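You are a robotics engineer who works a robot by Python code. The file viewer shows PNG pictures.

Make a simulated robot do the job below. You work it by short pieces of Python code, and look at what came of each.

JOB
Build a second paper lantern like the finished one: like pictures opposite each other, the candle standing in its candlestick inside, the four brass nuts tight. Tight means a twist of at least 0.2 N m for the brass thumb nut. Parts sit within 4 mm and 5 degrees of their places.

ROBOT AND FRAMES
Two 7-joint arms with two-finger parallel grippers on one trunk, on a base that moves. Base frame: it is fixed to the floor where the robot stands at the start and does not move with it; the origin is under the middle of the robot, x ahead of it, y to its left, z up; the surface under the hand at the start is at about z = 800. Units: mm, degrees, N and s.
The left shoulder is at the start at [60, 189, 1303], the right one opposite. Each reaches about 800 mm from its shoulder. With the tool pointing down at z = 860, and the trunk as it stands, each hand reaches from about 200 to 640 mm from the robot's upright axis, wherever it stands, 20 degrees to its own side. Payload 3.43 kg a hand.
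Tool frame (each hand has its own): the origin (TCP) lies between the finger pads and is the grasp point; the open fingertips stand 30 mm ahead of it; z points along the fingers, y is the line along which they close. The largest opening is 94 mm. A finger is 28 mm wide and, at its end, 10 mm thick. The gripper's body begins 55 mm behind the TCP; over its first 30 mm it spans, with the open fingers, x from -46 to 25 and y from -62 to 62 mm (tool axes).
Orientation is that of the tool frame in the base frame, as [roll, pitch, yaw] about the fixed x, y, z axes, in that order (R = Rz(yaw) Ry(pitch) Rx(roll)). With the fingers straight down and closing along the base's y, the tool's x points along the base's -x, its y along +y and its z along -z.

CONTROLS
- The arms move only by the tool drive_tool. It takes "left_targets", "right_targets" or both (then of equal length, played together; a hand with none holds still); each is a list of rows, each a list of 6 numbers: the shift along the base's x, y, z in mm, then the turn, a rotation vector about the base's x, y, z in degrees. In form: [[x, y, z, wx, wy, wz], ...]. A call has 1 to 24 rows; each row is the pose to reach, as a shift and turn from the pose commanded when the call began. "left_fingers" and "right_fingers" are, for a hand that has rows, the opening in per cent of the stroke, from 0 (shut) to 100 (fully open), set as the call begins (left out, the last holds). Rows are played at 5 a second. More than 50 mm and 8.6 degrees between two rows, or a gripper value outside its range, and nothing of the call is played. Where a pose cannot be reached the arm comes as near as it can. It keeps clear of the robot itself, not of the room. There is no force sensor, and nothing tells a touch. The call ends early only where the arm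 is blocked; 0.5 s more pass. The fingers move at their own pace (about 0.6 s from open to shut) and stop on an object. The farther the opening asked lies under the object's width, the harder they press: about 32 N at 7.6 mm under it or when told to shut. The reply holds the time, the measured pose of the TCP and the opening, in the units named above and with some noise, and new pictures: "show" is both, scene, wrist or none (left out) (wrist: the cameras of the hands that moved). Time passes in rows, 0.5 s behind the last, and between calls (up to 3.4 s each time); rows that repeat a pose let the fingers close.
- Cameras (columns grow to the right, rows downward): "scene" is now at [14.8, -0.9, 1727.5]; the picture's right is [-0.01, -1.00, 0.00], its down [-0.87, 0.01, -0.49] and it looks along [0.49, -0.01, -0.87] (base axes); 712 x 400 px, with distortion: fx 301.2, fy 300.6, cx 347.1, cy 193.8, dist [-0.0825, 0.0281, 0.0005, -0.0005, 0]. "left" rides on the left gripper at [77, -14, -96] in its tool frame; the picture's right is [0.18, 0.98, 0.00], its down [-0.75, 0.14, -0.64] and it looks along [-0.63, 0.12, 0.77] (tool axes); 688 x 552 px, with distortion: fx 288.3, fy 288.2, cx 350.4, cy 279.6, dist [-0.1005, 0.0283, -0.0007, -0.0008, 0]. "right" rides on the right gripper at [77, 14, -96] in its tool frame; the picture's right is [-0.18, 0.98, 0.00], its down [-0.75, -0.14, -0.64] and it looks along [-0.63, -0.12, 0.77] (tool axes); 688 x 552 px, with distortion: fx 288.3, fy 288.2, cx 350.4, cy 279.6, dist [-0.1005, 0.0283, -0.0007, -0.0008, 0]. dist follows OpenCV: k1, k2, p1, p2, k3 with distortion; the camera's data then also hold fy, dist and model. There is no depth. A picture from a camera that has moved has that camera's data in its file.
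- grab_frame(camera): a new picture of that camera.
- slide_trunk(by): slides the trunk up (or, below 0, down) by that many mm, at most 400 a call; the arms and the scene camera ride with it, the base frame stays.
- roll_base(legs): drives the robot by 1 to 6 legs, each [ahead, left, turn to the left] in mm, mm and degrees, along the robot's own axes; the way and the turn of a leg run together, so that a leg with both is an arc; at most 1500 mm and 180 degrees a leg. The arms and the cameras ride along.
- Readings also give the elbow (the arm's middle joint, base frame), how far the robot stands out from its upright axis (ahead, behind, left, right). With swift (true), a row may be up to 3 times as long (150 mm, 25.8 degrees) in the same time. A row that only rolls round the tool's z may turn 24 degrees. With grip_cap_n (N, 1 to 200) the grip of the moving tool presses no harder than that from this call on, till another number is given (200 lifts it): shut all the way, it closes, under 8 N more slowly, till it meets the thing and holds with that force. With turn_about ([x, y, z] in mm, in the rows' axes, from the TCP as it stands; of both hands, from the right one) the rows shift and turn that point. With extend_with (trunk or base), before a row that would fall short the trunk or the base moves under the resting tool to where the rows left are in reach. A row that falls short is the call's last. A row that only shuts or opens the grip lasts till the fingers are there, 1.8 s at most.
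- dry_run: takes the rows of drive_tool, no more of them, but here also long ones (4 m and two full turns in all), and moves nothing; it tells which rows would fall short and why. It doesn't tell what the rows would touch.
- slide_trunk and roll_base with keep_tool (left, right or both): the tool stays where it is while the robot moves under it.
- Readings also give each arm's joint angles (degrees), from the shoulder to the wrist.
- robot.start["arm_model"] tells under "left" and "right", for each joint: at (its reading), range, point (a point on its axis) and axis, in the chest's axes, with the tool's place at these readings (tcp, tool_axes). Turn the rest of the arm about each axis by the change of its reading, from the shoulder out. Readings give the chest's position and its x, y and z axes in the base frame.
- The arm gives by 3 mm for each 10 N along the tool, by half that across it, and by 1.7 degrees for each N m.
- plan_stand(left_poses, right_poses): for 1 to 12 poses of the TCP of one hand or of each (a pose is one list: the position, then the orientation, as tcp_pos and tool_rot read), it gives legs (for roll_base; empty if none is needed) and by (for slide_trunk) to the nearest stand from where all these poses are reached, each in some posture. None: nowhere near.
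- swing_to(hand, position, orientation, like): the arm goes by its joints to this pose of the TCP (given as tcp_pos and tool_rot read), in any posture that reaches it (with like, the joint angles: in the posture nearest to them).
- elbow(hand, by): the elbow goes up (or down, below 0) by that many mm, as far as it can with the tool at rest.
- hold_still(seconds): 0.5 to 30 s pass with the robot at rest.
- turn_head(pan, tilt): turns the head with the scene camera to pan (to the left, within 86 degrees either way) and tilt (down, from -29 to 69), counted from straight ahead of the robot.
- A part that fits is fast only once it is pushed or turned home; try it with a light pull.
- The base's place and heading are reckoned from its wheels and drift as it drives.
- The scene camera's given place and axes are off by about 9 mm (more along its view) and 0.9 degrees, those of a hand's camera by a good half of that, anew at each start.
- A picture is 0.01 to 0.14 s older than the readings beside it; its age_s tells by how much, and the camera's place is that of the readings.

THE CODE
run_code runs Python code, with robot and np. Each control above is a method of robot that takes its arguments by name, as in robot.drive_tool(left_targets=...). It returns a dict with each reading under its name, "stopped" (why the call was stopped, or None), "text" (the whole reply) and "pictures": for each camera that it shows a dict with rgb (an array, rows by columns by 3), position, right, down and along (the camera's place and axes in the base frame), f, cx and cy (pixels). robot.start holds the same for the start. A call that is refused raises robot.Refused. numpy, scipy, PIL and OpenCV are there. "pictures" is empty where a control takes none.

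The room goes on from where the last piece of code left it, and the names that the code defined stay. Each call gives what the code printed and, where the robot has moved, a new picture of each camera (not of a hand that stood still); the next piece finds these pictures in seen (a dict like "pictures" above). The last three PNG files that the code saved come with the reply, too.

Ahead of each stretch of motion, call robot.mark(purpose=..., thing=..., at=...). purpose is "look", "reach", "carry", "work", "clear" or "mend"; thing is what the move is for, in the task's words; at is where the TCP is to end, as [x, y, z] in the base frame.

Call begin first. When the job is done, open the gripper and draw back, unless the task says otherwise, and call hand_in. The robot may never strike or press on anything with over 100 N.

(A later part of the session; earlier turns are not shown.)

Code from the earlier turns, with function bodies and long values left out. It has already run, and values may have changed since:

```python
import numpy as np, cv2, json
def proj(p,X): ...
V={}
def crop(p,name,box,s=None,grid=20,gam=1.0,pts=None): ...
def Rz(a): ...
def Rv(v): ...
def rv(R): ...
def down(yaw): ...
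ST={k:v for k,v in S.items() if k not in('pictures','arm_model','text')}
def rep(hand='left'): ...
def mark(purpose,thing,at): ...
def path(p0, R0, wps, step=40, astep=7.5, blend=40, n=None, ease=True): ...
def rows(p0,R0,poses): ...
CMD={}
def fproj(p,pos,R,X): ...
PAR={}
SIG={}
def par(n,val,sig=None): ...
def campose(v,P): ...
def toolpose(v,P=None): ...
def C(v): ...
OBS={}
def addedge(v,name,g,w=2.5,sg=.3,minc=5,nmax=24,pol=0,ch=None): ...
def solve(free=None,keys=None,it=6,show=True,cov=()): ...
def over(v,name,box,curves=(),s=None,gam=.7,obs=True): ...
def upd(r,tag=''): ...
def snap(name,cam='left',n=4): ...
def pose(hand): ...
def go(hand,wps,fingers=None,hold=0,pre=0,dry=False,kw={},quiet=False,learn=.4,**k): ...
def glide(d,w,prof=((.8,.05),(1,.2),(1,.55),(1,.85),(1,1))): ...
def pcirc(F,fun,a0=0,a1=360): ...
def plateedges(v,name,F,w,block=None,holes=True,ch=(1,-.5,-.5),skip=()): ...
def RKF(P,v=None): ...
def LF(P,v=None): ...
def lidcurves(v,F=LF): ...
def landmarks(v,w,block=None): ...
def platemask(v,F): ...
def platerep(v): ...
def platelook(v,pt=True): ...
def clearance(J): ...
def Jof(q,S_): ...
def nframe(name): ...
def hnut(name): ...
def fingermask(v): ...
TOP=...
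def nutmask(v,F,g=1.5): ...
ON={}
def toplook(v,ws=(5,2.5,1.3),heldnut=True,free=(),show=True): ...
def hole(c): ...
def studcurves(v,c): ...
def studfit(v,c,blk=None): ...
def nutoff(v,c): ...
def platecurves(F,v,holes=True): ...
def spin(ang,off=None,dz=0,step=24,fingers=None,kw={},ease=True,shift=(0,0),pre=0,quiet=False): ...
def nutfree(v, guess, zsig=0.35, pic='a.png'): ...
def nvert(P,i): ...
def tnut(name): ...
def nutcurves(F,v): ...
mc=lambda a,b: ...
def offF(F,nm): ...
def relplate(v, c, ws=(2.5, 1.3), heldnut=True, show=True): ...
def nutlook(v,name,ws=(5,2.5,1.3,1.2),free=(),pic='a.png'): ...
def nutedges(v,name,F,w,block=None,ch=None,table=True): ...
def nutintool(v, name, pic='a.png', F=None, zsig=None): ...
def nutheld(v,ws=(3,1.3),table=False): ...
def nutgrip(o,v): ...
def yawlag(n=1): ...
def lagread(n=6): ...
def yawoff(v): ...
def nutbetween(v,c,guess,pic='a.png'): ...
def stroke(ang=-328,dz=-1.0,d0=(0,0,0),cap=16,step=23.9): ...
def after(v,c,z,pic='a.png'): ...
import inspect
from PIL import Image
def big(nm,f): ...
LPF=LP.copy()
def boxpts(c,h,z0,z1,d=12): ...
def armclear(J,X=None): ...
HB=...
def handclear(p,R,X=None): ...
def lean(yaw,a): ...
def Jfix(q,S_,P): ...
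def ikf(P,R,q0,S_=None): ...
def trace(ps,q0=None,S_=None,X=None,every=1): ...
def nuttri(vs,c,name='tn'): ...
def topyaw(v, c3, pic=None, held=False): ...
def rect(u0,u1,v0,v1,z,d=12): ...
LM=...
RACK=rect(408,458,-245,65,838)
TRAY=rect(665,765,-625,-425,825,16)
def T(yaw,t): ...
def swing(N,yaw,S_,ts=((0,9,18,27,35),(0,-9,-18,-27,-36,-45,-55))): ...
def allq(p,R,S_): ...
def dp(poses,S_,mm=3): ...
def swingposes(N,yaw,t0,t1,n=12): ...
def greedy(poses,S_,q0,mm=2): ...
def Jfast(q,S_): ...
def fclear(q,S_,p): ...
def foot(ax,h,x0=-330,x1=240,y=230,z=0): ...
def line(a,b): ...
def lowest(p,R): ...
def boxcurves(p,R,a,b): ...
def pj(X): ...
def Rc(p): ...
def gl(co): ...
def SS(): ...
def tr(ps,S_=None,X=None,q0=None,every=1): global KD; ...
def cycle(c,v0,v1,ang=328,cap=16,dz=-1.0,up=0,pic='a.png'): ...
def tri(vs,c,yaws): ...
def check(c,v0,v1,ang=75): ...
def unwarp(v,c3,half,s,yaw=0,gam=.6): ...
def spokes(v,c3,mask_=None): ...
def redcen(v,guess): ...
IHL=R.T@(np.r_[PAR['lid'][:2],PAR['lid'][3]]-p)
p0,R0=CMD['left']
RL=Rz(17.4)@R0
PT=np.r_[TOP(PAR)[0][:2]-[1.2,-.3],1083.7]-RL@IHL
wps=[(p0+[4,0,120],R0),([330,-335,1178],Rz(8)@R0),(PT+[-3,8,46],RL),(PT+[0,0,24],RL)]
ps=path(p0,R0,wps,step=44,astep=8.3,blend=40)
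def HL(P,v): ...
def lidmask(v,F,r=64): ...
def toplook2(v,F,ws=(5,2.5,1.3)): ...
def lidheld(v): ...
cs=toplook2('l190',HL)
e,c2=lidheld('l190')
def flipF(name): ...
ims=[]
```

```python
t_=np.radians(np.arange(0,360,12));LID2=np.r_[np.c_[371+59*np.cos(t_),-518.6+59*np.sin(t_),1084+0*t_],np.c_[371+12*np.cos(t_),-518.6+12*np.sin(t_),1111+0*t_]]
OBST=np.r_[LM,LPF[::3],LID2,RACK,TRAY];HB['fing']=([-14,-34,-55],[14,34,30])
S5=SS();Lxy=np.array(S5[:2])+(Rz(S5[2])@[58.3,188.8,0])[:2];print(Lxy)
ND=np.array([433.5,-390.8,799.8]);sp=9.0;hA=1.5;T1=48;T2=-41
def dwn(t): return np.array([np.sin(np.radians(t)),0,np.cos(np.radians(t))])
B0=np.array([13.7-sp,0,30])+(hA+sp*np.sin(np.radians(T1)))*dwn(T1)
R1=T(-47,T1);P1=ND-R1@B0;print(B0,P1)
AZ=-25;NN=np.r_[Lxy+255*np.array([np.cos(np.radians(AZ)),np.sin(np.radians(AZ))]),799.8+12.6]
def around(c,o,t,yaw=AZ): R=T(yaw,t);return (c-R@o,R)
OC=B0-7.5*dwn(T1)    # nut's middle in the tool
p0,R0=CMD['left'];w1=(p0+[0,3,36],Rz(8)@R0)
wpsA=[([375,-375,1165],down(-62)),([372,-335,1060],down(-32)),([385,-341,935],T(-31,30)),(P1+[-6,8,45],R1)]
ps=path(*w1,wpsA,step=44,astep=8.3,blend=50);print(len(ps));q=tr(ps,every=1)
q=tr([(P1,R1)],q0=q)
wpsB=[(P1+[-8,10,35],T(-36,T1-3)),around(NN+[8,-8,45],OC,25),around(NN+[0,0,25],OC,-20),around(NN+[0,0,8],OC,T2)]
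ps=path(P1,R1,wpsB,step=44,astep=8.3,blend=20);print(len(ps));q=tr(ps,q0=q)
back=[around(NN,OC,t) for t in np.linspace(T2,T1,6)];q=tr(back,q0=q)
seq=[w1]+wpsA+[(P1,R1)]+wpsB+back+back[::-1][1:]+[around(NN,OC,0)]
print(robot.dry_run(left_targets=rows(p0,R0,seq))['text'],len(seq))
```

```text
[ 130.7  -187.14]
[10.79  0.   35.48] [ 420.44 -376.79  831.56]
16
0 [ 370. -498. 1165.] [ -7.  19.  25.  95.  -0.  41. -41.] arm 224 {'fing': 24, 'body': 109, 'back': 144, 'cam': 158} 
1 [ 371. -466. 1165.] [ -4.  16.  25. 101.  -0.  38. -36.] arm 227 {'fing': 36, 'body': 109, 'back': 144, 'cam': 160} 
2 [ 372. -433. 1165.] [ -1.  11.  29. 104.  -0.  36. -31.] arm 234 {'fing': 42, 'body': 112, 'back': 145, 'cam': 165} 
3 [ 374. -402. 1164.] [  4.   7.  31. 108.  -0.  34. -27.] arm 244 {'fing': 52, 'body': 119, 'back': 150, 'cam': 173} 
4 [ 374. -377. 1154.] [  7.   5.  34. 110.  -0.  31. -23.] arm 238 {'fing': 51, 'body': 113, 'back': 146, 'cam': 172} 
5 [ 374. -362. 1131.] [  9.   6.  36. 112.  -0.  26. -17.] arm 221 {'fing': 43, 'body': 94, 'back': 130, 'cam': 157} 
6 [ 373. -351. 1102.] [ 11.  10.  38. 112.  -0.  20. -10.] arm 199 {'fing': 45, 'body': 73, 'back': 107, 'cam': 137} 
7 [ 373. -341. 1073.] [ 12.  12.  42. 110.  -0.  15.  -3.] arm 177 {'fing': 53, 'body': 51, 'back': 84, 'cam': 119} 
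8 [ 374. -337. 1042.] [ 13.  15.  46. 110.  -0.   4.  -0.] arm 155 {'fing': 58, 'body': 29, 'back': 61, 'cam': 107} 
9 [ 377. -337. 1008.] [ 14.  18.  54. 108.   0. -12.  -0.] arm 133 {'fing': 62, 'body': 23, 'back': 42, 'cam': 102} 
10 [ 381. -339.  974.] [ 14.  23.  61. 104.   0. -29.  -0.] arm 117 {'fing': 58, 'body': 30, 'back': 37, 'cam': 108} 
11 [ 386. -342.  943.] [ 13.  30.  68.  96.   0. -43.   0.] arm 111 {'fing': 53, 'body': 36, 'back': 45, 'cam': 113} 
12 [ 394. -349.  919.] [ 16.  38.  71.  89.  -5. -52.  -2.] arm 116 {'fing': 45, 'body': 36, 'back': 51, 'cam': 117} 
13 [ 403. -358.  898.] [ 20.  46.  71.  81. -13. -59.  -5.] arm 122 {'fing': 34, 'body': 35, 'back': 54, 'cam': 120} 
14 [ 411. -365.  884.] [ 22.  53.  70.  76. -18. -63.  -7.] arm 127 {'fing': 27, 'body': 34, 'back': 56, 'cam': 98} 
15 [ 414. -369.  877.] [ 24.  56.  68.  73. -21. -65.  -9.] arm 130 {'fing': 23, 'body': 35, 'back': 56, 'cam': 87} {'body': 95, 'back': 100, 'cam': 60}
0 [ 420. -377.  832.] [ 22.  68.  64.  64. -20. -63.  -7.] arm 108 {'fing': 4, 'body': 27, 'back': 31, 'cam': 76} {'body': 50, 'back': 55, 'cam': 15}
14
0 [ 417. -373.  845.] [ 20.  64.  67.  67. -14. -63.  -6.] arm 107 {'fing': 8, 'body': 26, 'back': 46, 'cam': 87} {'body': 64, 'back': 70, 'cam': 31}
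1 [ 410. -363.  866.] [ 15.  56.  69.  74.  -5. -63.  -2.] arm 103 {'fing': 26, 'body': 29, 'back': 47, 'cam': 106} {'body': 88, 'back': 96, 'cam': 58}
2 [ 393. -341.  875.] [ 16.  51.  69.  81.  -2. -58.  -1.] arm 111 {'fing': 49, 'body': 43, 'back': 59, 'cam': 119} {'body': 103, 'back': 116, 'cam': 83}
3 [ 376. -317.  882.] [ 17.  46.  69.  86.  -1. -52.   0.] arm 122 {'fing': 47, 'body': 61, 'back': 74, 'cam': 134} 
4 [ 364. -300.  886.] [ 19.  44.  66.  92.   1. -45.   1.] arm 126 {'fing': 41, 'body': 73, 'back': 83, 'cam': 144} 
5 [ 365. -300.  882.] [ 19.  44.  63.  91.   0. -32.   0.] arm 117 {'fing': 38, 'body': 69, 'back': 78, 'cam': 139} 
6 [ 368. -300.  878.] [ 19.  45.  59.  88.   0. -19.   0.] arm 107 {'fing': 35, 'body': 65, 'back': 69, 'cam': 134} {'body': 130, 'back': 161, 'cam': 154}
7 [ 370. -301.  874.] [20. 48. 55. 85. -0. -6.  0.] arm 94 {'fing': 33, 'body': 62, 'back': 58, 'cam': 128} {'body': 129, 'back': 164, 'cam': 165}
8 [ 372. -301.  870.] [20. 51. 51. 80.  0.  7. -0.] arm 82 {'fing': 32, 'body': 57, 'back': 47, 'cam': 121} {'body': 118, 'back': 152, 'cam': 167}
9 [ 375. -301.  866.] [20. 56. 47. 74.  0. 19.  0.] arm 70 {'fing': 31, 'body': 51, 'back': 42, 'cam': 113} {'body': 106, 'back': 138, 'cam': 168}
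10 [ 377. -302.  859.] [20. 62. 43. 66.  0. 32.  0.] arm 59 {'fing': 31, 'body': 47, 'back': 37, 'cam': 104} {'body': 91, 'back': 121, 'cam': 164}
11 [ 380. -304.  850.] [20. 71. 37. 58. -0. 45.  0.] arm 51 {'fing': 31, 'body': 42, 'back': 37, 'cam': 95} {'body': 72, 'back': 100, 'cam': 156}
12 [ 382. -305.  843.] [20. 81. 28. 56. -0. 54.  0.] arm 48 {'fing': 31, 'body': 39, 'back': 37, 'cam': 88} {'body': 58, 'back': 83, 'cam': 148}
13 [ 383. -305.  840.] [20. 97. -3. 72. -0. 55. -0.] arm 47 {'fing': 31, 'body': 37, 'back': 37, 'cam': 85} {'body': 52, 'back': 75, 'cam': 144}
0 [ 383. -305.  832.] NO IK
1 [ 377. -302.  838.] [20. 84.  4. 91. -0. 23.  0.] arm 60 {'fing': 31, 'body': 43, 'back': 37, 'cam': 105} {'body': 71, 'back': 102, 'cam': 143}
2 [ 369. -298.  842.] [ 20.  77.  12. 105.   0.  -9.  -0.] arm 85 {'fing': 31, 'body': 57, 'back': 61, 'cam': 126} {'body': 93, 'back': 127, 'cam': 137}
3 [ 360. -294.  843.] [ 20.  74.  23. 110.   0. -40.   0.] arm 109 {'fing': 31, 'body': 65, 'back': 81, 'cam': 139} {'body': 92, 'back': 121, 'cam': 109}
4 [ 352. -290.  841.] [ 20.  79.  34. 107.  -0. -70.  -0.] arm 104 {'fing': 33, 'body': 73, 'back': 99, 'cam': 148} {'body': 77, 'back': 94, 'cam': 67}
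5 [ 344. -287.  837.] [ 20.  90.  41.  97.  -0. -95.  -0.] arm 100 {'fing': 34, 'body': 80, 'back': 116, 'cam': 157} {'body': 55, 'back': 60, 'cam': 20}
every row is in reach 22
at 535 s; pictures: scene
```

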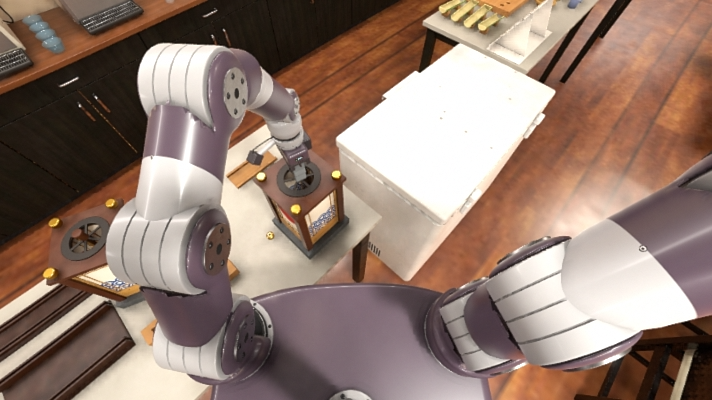

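```python
mark('clear','vent lid',w1[0]);go('left',[w1],fingers=42,pre=1,n=2,quiet=True)
snap('l191',n=6)
mark('mend','brass thumb nut',P1)
go('left',wpsA,fingers=38,step=44,astep=8.3,blend=50)
snap('l192',n=8);PAR['v_l192'][:]=0
par('nD2',[433.5,-390.8,0],[3,3,15]);FD=flipF('nD2')
p,R=toolpose('l192');print(R.T@(ND-p))
uv=np.ravel(proj(C('l192'),ND+[0,0,9]));over('l192','a.png',(uv[0]-40,uv[1]-40,uv[0]+40,uv[1]+40),list(nutcurves(FD,'l192').values())+[pcirc(FD,lambda P:([0,0,0],8.8))],s=10)
```

```text
left t=540.0 pos [ 415.22 -368.68  875.29] yaw -47.43 zaxis [ 29.11 -31.23] w 36.0 q [24.2, 56.7, 67.9, 74.3, -21.2, -65.5, -9.3] chest z 1311.8
   off cmd [ 0.78  0.11 -1.27] [ 0.01 -0.27 -0.2 ]
[37.21 -1.58 71.39]
a.png origin 321 116 scale 10
at 540 s; pictures: scene, left, a.png
```

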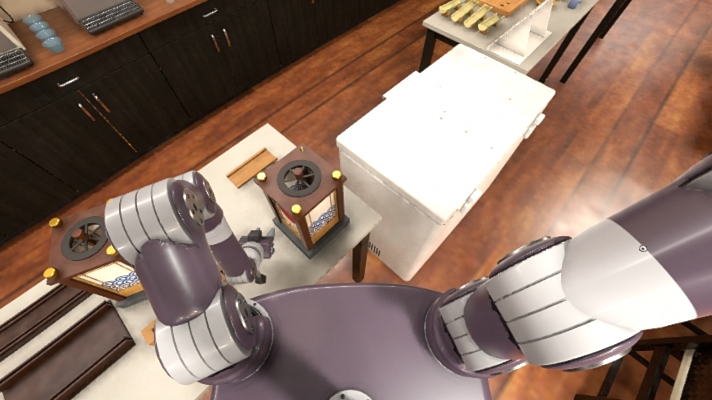

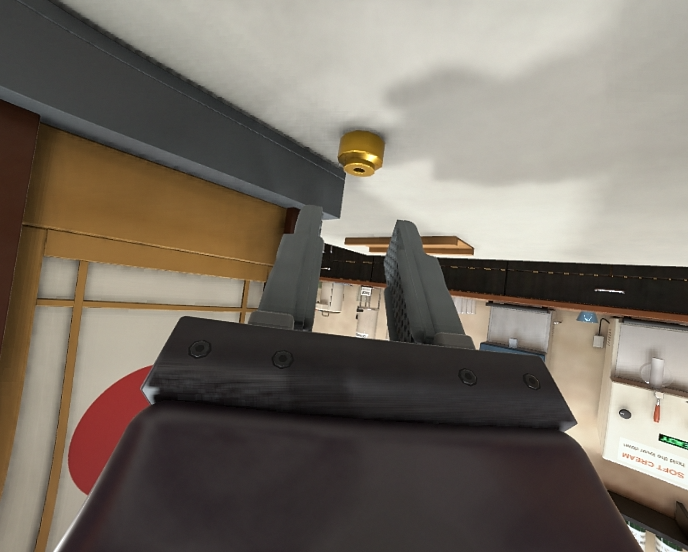

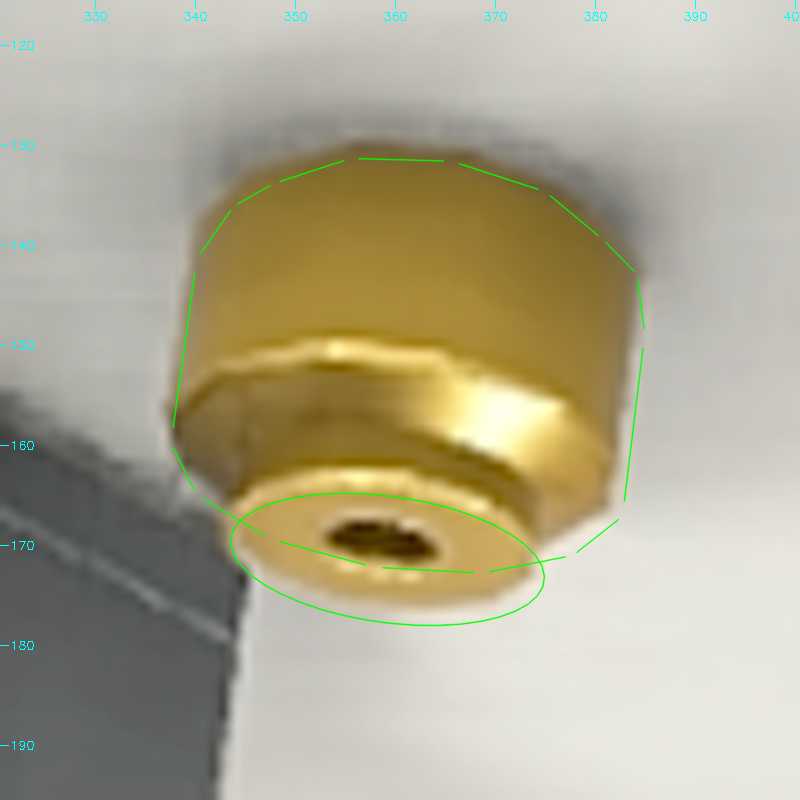

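```python
def fitflip(v,name,F,zs=.6):
    for k in[q for q in OBS if q[1].startswith(name+':')]: del OBS[k]
    PAR['v_'+v][:]=0;SIG['v_'+v][:]=[.01,.01,zs,.01,.01,.01];par(name,PAR[name].copy(),[1.3,1.3,15])
    for w in(3,2,1.3):
        cs=nutcurves(F,v);cs={k:g for k,g in cs.items() if k!='col' and not all(int(i)<12 for i in k.split('_'))}
        o,R=F(PAR,v);c=R.T@(campose(v,PAR)[0]-o);az=np.degrees(np.arctan2(c[1],c[0]));cs['col']=pcirc(F,lambda P:([0,0,0],8.8),az+110,az+250)
        for k in[q for q in OBS if q[1].startswith(name+':')]: del OBS[k]
        for k,g in cs.items(): addedge(v,name+':'+k,g,w=w,minc=3,nmax=6,ch=(.5,.5,-1))
        solve(free=lambda q:q in(name,'v_'+v),keys=lambda k:k[0]==v and k[1].startswith(name+':'),show=w<1.5,it=3)
    p,R=toolpose(v);b=np.r_[PAR[name][:2],799.8];print(PAR[name],'base in tool',R.T@(b-p),'corner A height',(p+R@[13.7,0,30])[2]-799.8)
    uv=np.ravel(proj(C(v),b+[0,0,9]));over(v,'a.png',(uv[0]-45,uv[1]-45,uv[0]+45,uv[1]+45),list(cs.values()),s=9);return b,p,R
b,p,R=fitflip('l192','nD2',FD)
d=(b-R@B0)-p;print(d)
glide(d+[0,0,.9],np.zeros(3),prof=((.5,.2),(.85,.5),(1,.75),(1,.92),(1,1)))
snap('l193',n=8);b,p,R=fitflip('l193','nD2',FD);print('want',B0,pose('left')[0]-CMD['left'][0])
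```

```text
l192 43 mad 0.28 [-0.   0.   1.8 -0.  -0.   0. ] []
[ 434.74 -392.4    -8.19] base in tool [37.2  -1.76 74.09] corner A height 46.92842630585017
a.png origin 316 110 scale 9
[  6.38  -9.25 -45.44]
l193 41 mad 0.18 [ 0.    0.   -0.17  0.    0.    0.  ] []
[ 434.71 -393.36   -9.37] base in tool [ 9.54  0.38 37.15] corner A height 1.6748105203262185
a.png origin 311 185 scale 9
want [10.79  0.   35.48] [-0.71  0.37  0.37]
at 541 s; pictures: scene, left, a.png
```

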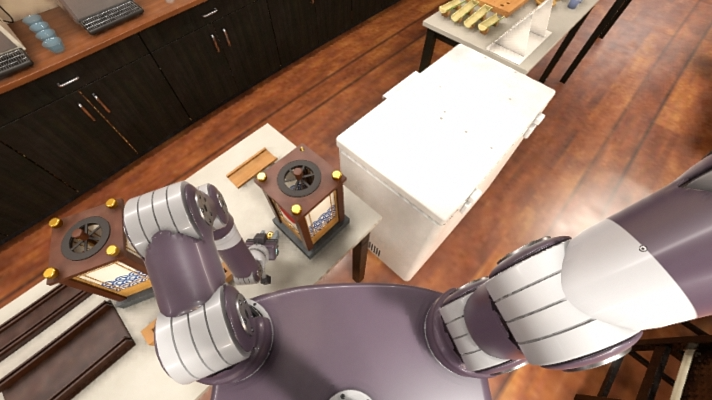

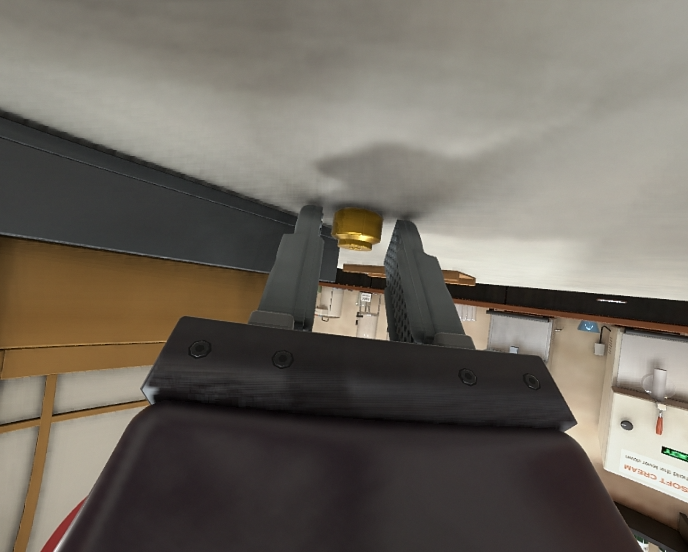

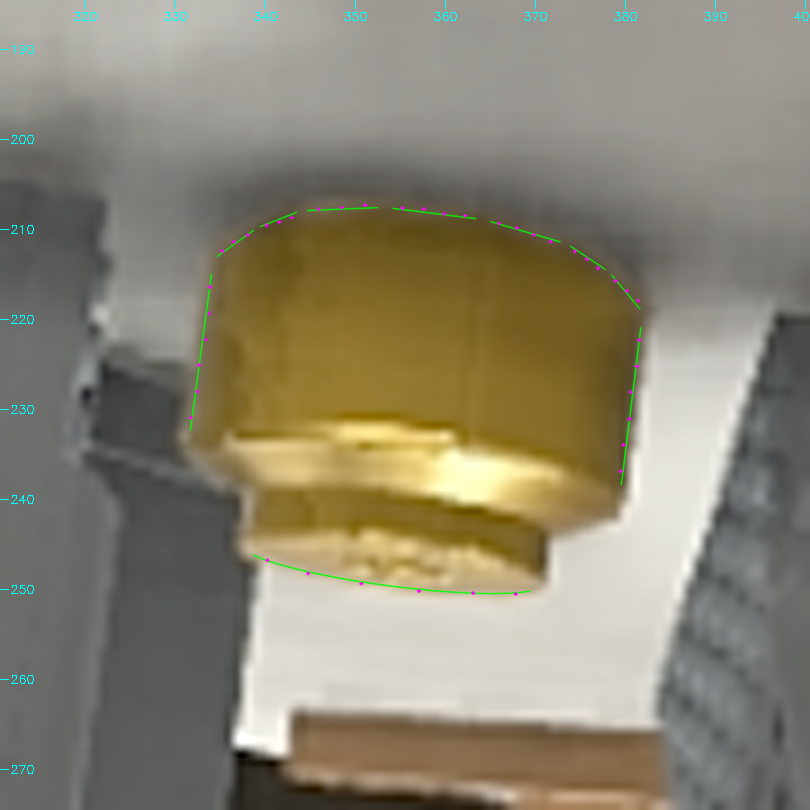

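```python
look=np.array([np.cos(np.radians(-47)),np.sin(np.radians(-47)),0])
p0,R0=CMD['left'];go('left',[(p0+1.6*look+[0,0,-.2],R0)],fingers=0,n=1,hold=4,kw=dict(grip_cap_n=20),learn=0,quiet=True);print('width',ST['left_width'])
snap('l194',n=8);b,p,R=fitflip('l194','nD2',FD);print(pose('left')[0]-CMD['left'][0])
```

```text
width 24.4
l194 17 mad 0.13 [-0.   -0.   -0.63  0.    0.   -0.  ] []
[ 436.26 -392.16    8.82] base in tool [10.7   0.18 36.25] corner A height 1.9379008102415582
a.png origin 311 184 scale 9
[0.42 1.45 0.45]
at 542 s; pictures: scene, left, a.png
```

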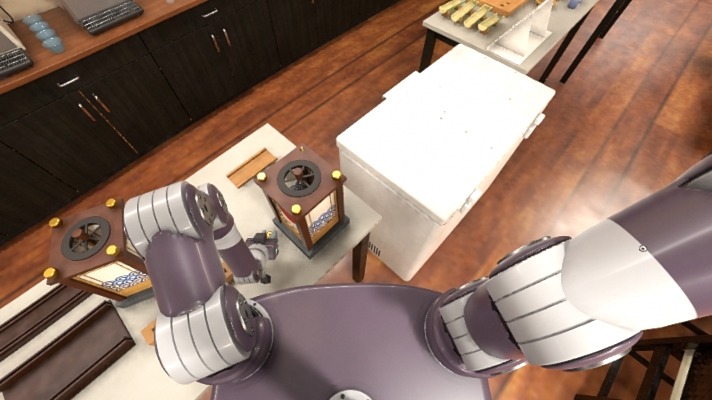

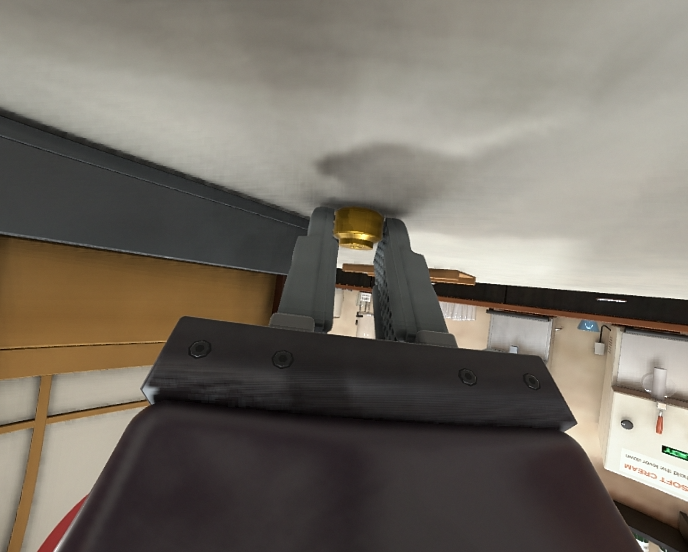

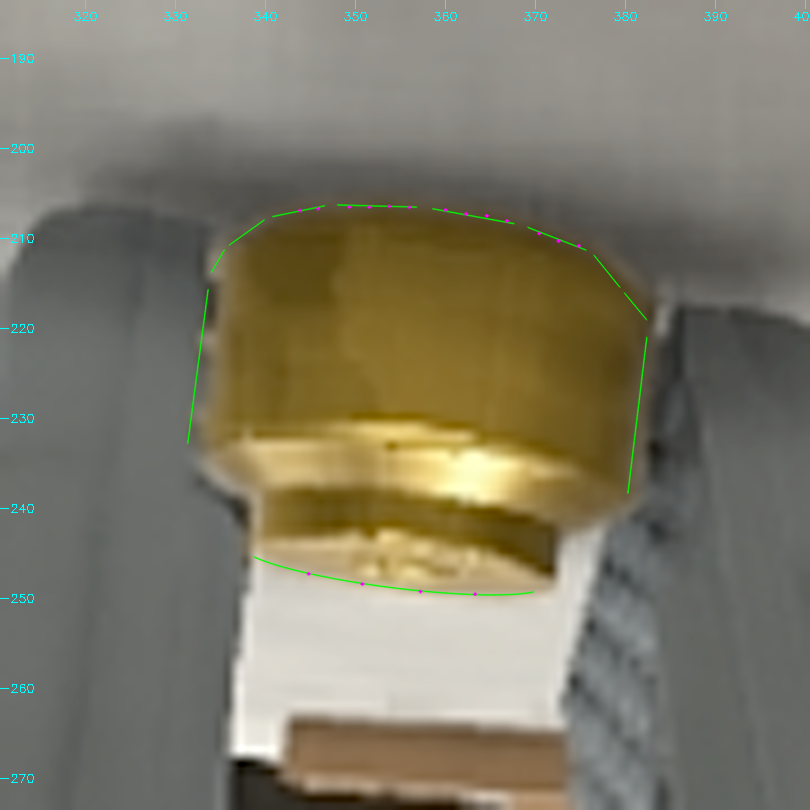

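```python
BT=np.array([10.7,.2,36.1]);OC=BT-7.5*dwn(T1);T2=-41
NN=np.r_[Lxy+243*np.array([np.cos(np.radians(AZ)),np.sin(np.radians(AZ))]),799.8+12.7]
pp,RR=around(NN,OC,T2);print('corner B',(pp+RR@[-13.7,0,30])[2]-799.8,NN)
p0,R0=CMD['left']
wpsB=[(p0+[-9,11,22],T(-39,T1-2)),around(NN+[22,-24,26],OC,28,-28),around(NN+[0,0,20],OC,-10),around(NN+[0,0,7],OC,T2)]
ps=path(p0,R0,wpsB,step=40,astep=7.5,blend=20);print(len(ps));q=tr(ps,every=3)
go('left',wpsB,step=40,astep=7.5,blend=20)
snap('l195',n=8);PAR['v_l195'][:]=0
def HF(P,v):
    p,R=toolpose(v,P);a=P['ihf'];Rn=Rv([0,a[3],0])@Rz(a[4])   # z of the upright nut's frame points to its cap
    return p+R@(a[:3]-Rn@[0,0,10.55]),R@Rn
par('ihf',[*OC,T1,0],[1,.3,1,3,15])
uv=np.ravel(proj(C('l195'),toolpose('l195')[0]+toolpose('l195')[1]@OC))
over('l195','a.png',(uv[0]-45,uv[1]-45,uv[0]+45,uv[1]+45),list(nutcurves(HF,'l195').values()),s=9)
p,R=toolpose('l195');print('axis height',(p+R@OC)[2]-799.8,'B',(p+R@[-13.7,0,30])[2]-799.8)
```

```text
corner B 1.1649950837110055 [ 350.93 -289.84  812.5 ]
15
0 [ 418. -374.  842.] [ 20.  65.  65.  66. -15. -63.  -6.] arm 106 {'fing': 8, 'body': 26, 'back': 43, 'cam': 85} {'body': 61, 'back': 67, 'cam': 27}
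3 [ 373. -320.  866.] [ 17.  52.  67.  85.  -2. -55.  -1.] arm 119 {'fing': 49, 'body': 60, 'back': 73, 'cam': 136} {'body': 100, 'back': 117, 'cam': 89}
6 [ 362. -302.  865.] [ 19.  48.  60.  87.  -1. -25.   0.] arm 108 {'fing': 38, 'body': 65, 'back': 72, 'cam': 136} {'body': 115, 'back': 145, 'cam': 136}
9 [ 361. -295.  861.] [20. 54. 50. 79.  0.  8. -0.] arm 83 {'fing': 33, 'body': 60, 'back': 52, 'cam': 124} {'body': 106, 'back': 140, 'cam': 160}
12 [ 370. -299.  845.] [20. 74. 33. 63.  0. 43.  0.] arm 53 {'fing': 31, 'body': 39, 'back': 37, 'cam': 99} {'body': 67, 'back': 94, 'cam': 151}
14 [ 373. -300.  840.] [20. 86. 19. 61.  0. 55.  0.] arm 49 {'fing': 31, 'body': 32, 'back': 37, 'cam': 90} {'body': 51, 'back': 75, 'cam': 144}
left t=546.0 pos [ 372.9  -300.11  841.11] yaw -24.88 zaxis [-34.09  15.85] w 23.7 q [20.1, 82.6, 26.1, 57.0, -0.2, 55.3, 0.0] chest z 1312.2
   off cmd [0.07 0.17 1.52] [ 0.03 -0.    0.1 ]
a.png origin 312 182 scale 9
axis height 21.595799977555657 B 10.056779238161766
at 546 s; pictures: scene, left, a.png
```

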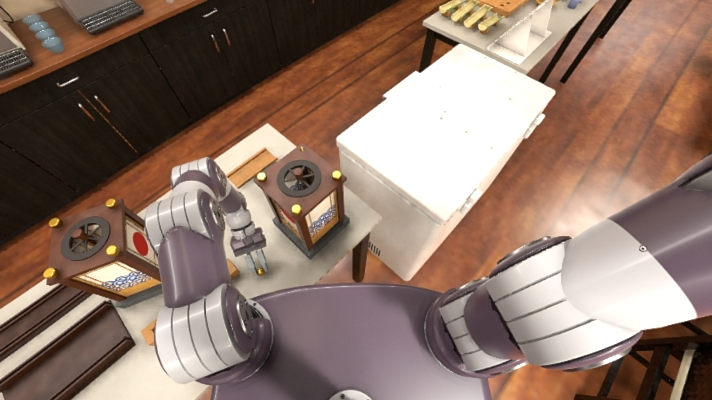

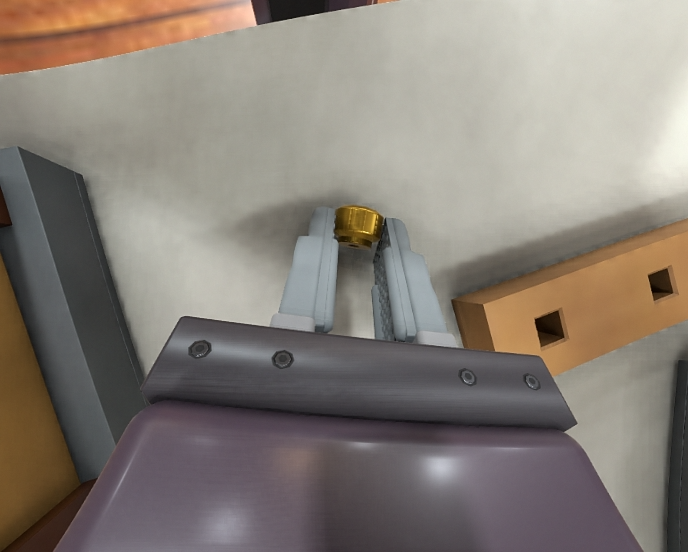

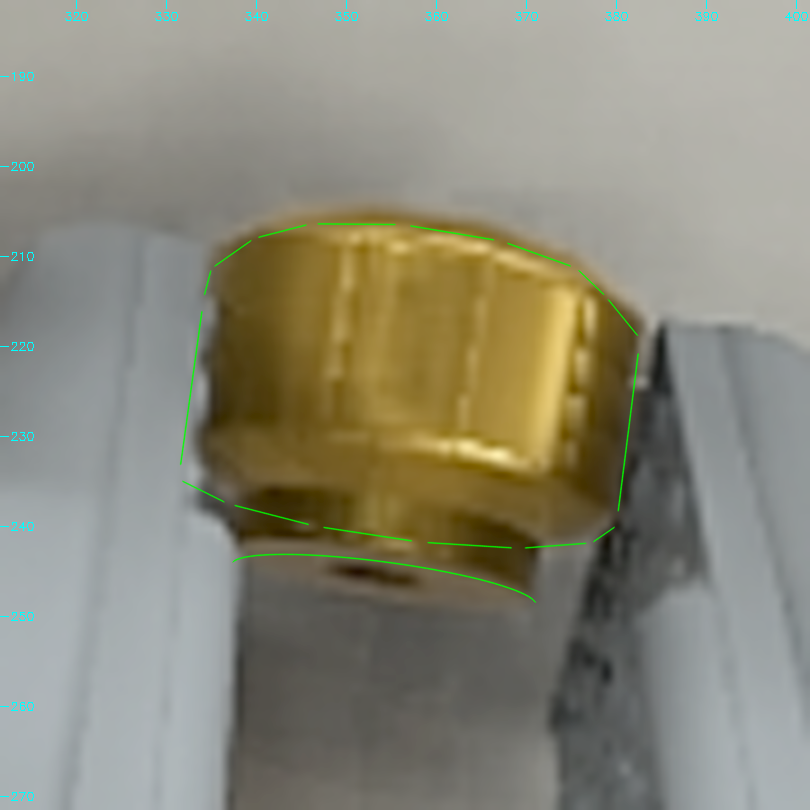

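```python
glide(np.array([0,0,-8.2]),np.zeros(3),prof=((1,.45),(1,.85),(1,1)))
snap('l196',n=6);PAR['v_l196'][:]=0;p,R=toolpose('l196');hh=(p+R@OC)[2]-799.8;print('axis height',hh,'B',(p+R@[-13.7,0,30])[2]-799.8,pose('left')[0]-CMD['left'][0],ST['left_width'],ST['left_joint angles'],ST['chest position'][2])
if hh<14.6:
    go('left',[],fingers=36,hold=1,learn=0,quiet=True)
    snap('l197',n=6);PAR['v_l197'][:]=0;crop(V['l197'],'a.png',(310,180,405,275),s=9,gam=.7)
    print(ST['left_width'],pose('left')[0]-CMD['left'][0])
```

```text
axis height 11.987431696666249 B 0.48919670209170363 [-0.22 -0.69  0.15] 23.7 [20.0, 84.2, 25.6, 55.7, -0.1, 55.3, 0.1] 1312.2
a.png origin 310 180 scale 9
33.8 [-0.29 -0.52 -0.24]
at 548 s; pictures: scene, left, a.png
```

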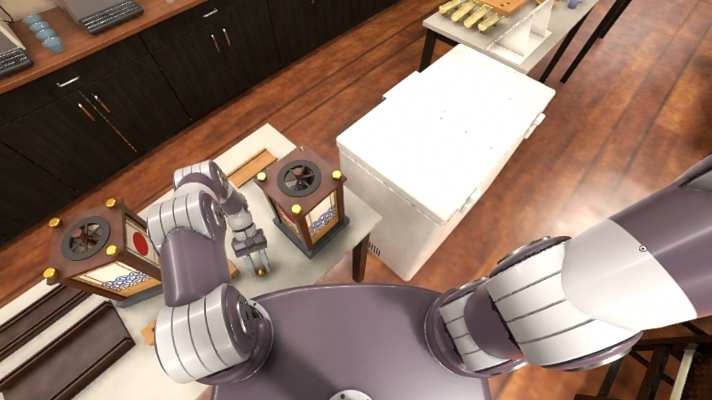

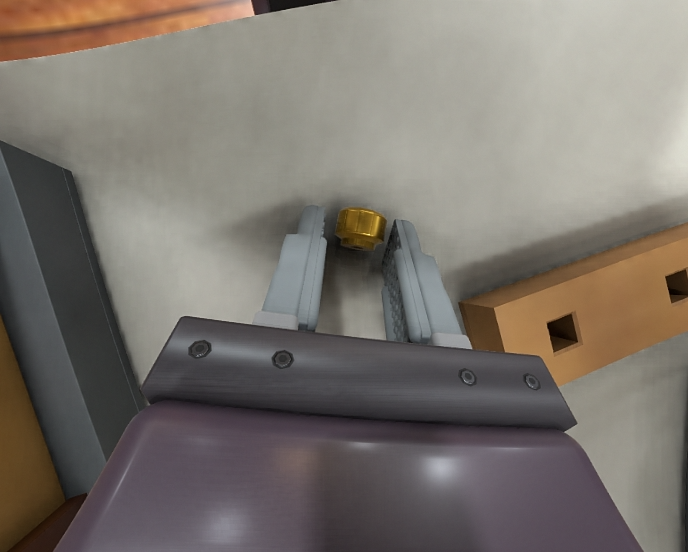

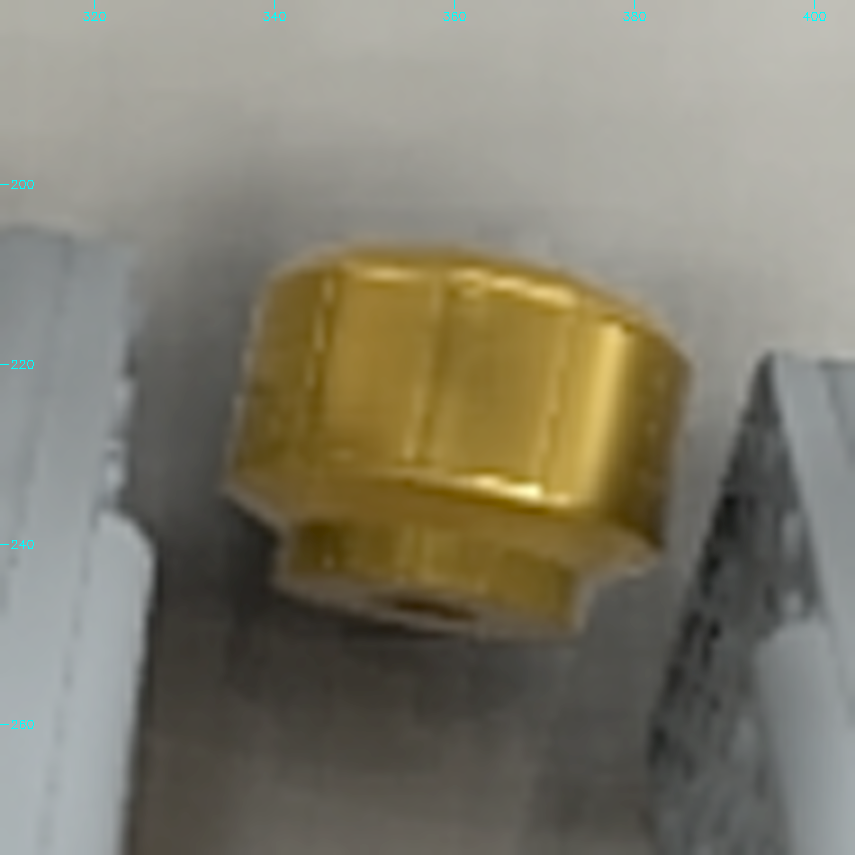

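```python
def LY(P,v=None):
    a=P['nL'];Rn=Rz(a[2])@Rv([0,-90,0])@Rz(a[3])   # cap points against the azimuth a[2]
    return np.r_[a[:2],799.8+12.5]-Rn@[0,0,10.55],Rn
def fitly(v,sig=(2,2,4,15),zs=.5,pic='a.png'):
    PAR['v_'+v][:]=0;SIG['v_'+v][:]=[.01,.01,zs,.01,.01,.01];par('nL',PAR['nL'].copy(),list(sig))
    for w in(4,2.5,1.3):
        for k in[q for q in OBS if q[1].startswith('nL:')]: del OBS[k]
        cs={k:g for k,g in nutcurves(LY,v).items() if k!='col' and not all(int(i)<12 for i in k.split('_'))}
        for k,g in cs.items(): addedge(v,'nL:'+k,g,w=w,minc=3,nmax=6,ch=(.5,.5,-1))
        solve(free=lambda q:q in('nL','v_'+v),keys=lambda k:k[0]==v and k[1].startswith('nL:'),show=w<1.5,it=3)
    p,R=toolpose(v);c=np.r_[PAR['nL'][:2],812.3];print(PAR['nL'],'middle in tool',R.T@(c-p),'A',(p+R@[13.7,0,30])[2]-799.8)
    uv=np.ravel(proj(C(v),c));over(v,pic,(uv[0]-45,uv[1]-45,uv[0]+45,uv[1]+45),list(cs.values())+[pcirc(LY,lambda P:([0,0,0],8.8))],s=9);return c,p,R
par('nL',[NN[0]+.5,NN[1]+1,AZ,0],[2,2,4,15]);snap('l198',n=6)
c,p,R=fitly('l198',pic='b.png');print(np.abs(V['l198']['rgb'][200:255,330:390].astype(float)-V['l197']['rgb'][200:255,330:390]).mean())
```

```text
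l198 29 mad 0.11 [-0.    0.   -0.11 -0.   -0.    0.  ] []
[ 351.63 -288.98  -27.48   -2.68] middle in tool [ 5.41  2.05 30.03] A 17.950232528515812
b.png origin 315 183 scale 9
0.45252525252525255
at 548 s; pictures: b.png
```

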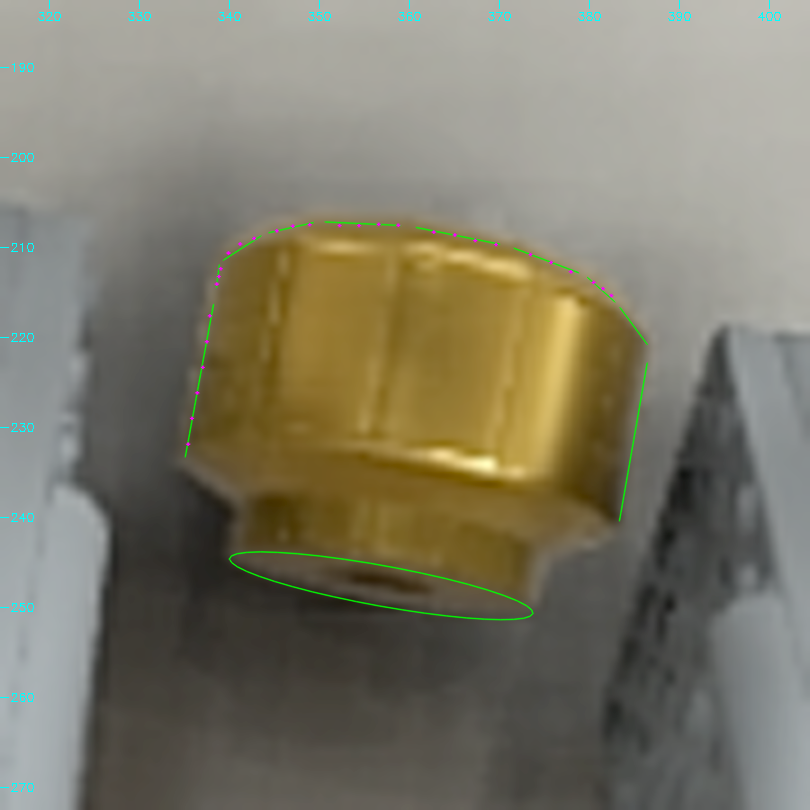

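```python
AZ=np.degrees(np.arctan2(c[1]-Lxy[1],c[0]-Lxy[0]));OC2=np.array([-.6,0,29.55]);OC1=np.array([5.4,0,30.0]);print(AZ)
def arc(c,o0,o1,t0,t1,l0=0,l1=0,lift=3,n=13):
    w=np.ones(n);w[0]=.6;w[-1]=.35;w[-2]=.75;f=np.cumsum(w)/w.sum()
    return [around(c+[0,0,l0+(l1-l0)*x+lift*np.sin(np.pi*x)**.6],o0+(o1-o0)*x,t0+(t1-t0)*x,AZ) for x in f.clip(0,.999999)]
def play(ps,fingers=None,**kw):
    p,R=CMD['left'];a={'left_targets':rows(p,R,ps)}
    if fingers is not None: a['left_fingers']=float(fingers)
    r_=robot.drive_tool(**a,**kw);upd(r_,'play');CMD['left']=ps[-1];rep('left');pp,RR=pose('left');print('stopped',r_['stopped'],'off',pp-ps[-1][0],rv(RR@ps[-1][1].T));return r_
ps=arc(c,OC1,OC2,T2,T1,0.5,1.2);print([round(min((p+R@[x,0,30])[2] for x in(-13.7,13.7))-799.8,1) for p,R in ps]);tr(ps,every=4)
print(robot.dry_run(left_targets=rows(*CMD['left'],ps))['text'])
play(ps,fingers=42)
snap('l199',n=8);c,p,R=fitly('l199',sig=(.8,.8,3,15),zs=.8)
```

```text
-24.747320155428095
[np.float64(2.9), np.float64(6.0), np.float64(8.9), np.float64(11.7), np.float64(14.2), np.float64(15.8), np.float64(14.2), np.float64(12.4), np.float64(10.5), np.float64(8.3), np.float64(6.0), np.float64(4.1), np.float64(2.8)]
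0 [ 372. -298.  835.] [20. 80. 28. 60.  0. 48.  0.] arm 53 {'fing': 30, 'body': 29, 'back': 39, 'cam': 97} {'body': 52, 'back': 78, 'cam': 140}
4 [ 357. -292.  845.] [20. 56. 51. 81. -0. -2.  0.] arm 93 {'fing': 32, 'body': 58, 'back': 66, 'cam': 132} {'body': 95, 'back': 130, 'cam': 141}
8 [ 341. -284.  843.] [ 20.  54.  71.  82.   0. -51.   0.] arm 131 {'fing': 38, 'body': 77, 'back': 101, 'cam': 158} {'body': 83, 'back': 105, 'cam': 82}
12 [ 331. -280.  833.] [ 20.  71.  79.  66.   0. -84.   0.] arm 122 {'fing': 41, 'body': 88, 'back': 123, 'cam': 169} {'body': 51, 'back': 56, 'cam': 16}
every row is in reach
left t=551.2 pos [ 331.18 -278.72  833.49] yaw -24.38 zaxis [ 38.64 -17.81] w 39.6 q [20.9, 71.6, 78.3, 67.3, -0.5, -85.2, -0.1] chest z 1311.7
stopped None off [-0.15  0.9   0.66] [-0.14  0.12  0.17]
l199 41 mad 0.13 [-0.   -0.   -1.09  0.    0.   -0.  ] []
[ 353.51 -288.46  -24.53   -1.2 ] middle in tool [-0.78  0.72 31.94] A 3.058633692667172
a.png origin 311 190 scale 9
at 551 s; pictures: scene, left, a.png
```

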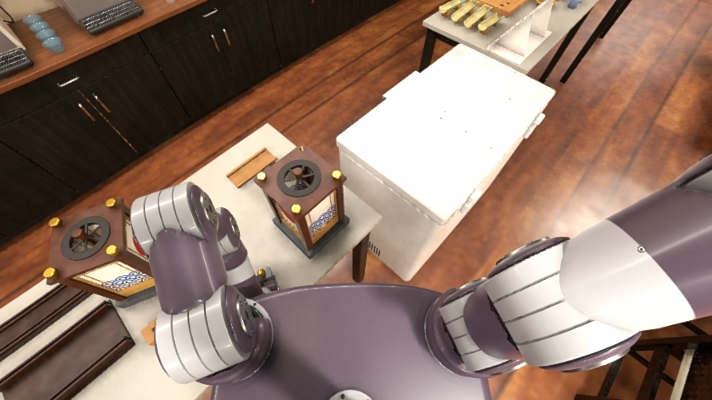

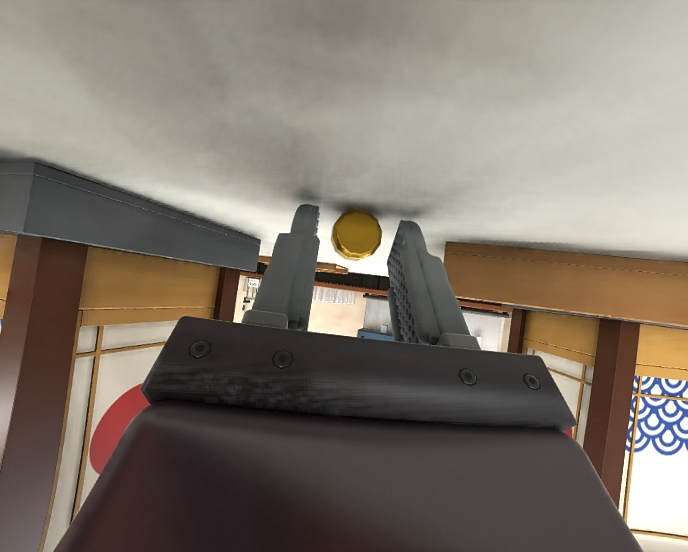

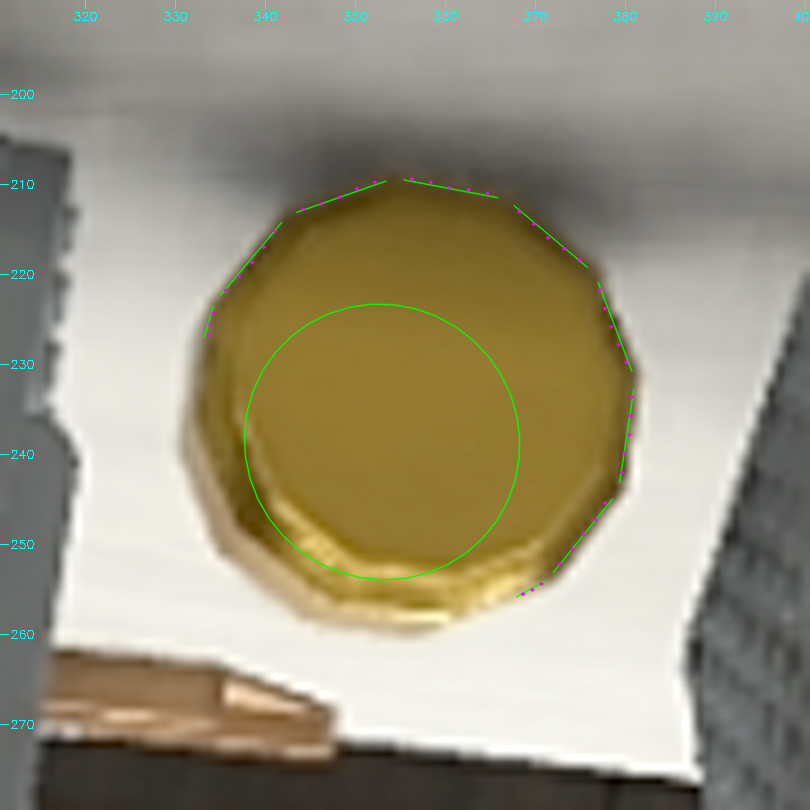

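```python
look=np.array([np.cos(np.radians(AZ)),np.sin(np.radians(AZ)),0])
p0,R0=CMD['left'];go('left',[(p0+.8*look+[0,0,-1.2],R0)],fingers=0,n=1,hold=4,kw=dict(grip_cap_n=20),learn=0,quiet=True);print('width',ST['left_width'])
PAR['nL'][:2]=[352.4,-288.8];snap('l200',n=8);c,p,R=fitly('l200',sig=(.6,.6,3,15),zs=.8);print(pose('left')[0]-CMD['left'][0])
OC3=R.T@(c-p);pp,RR=around(np.r_[c[:2],799.8+10.55],OC3,T2,AZ);print('B at place',(pp+RR@[-13.7,0,30])[2]-799.8)
```

```text
width 24.7
l200 15 mad 0.08 [ 0.   0.   0.3  0.  -0.   0. ] []
[ 352.2  -289.39  -24.54   -1.53] middle in tool [-1.27  0.28 31.03] A 2.063061119388067
a.png origin 310 192 scale 9
[-1.88  0.43 -0.04]
B at place 3.171013885269872
at 552 s; pictures: scene, left, a.png
```

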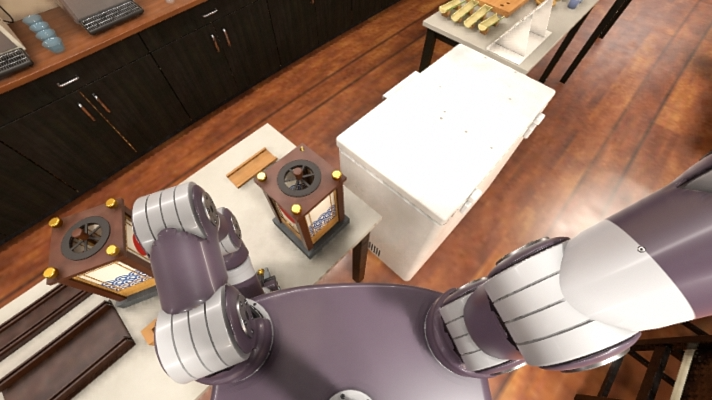

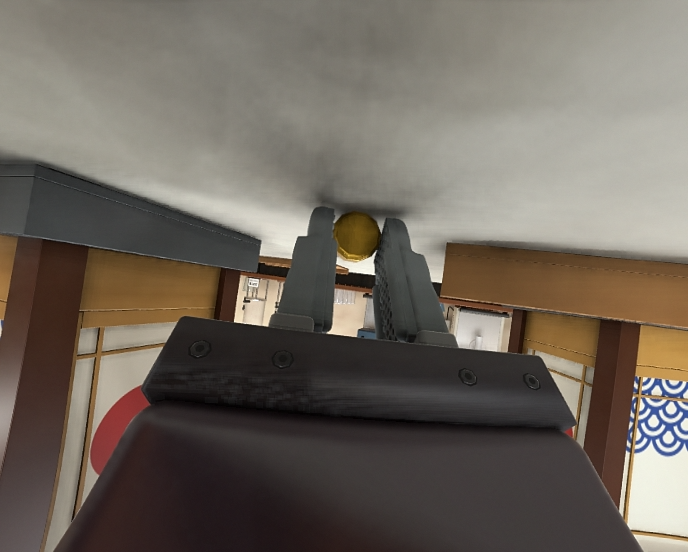

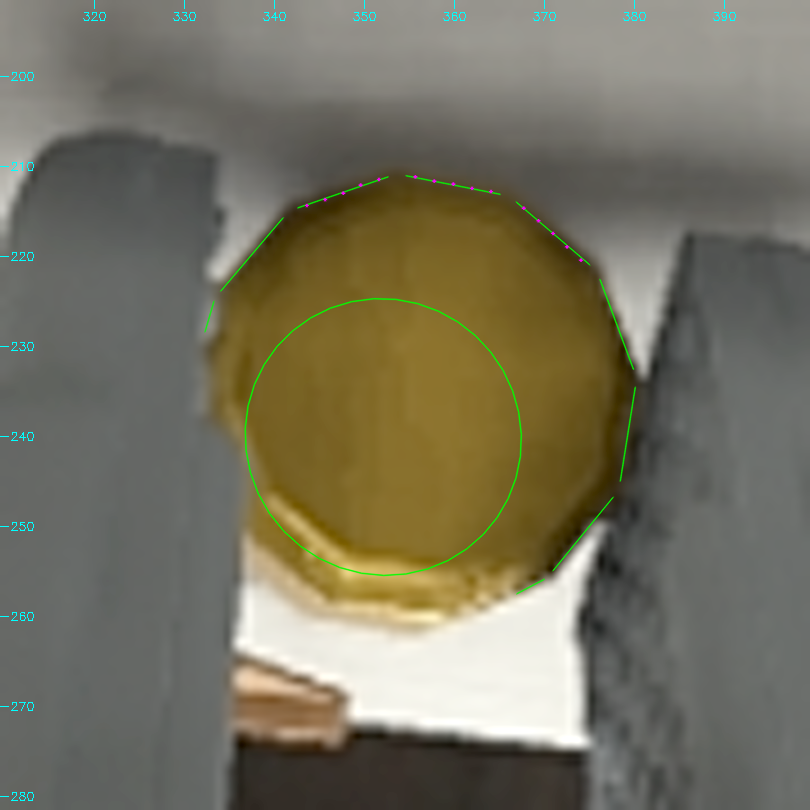

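```python
ps=arc(np.r_[c[:2],799.8],OC3,OC3,T1,T2,12.5,10.55+.8,lift=12,n=14)
print(robot.dry_run(left_targets=rows(*CMD['left'],ps))['text'])
play(ps)
snap('l201',n=8);PAR['v_l201'][:]=0;p,R=toolpose('l201');hh=(p+R@OC3)[2]-799.8-10.55;print('collar above table',hh,'B',(p+R@[-13.7,0,30])[2]-799.8,ST['left_width'])
par('nD',[*(p+R@OC3)[:2],AZ],[2,2,15]);uv=np.ravel(proj(C('l201'),p+R@OC3))
over('l201','a.png',(uv[0]-45,uv[1]-45,uv[0]+45,uv[1]+45),list(nutcurves(tnut('nD'),'l201').values()),s=9)
```

```text
every row is in reach
left t=555.5 pos [ 369.04 -297.63  835.15] yaw -24.26 zaxis [-34.18  15.77] w 24.7 q [20.2, 83.0, 26.3, 57.4, -0.1, 54.3, 0.4] chest z 1311.2
stopped None off [-0.66  0.14 -0.26] [ 0.25 -0.05  0.27]
collar above table 0.0434049065047013 B 3.205722109342787 24.7
a.png origin 310 192 scale 9
at 556 s; pictures: scene, left, a.png
```

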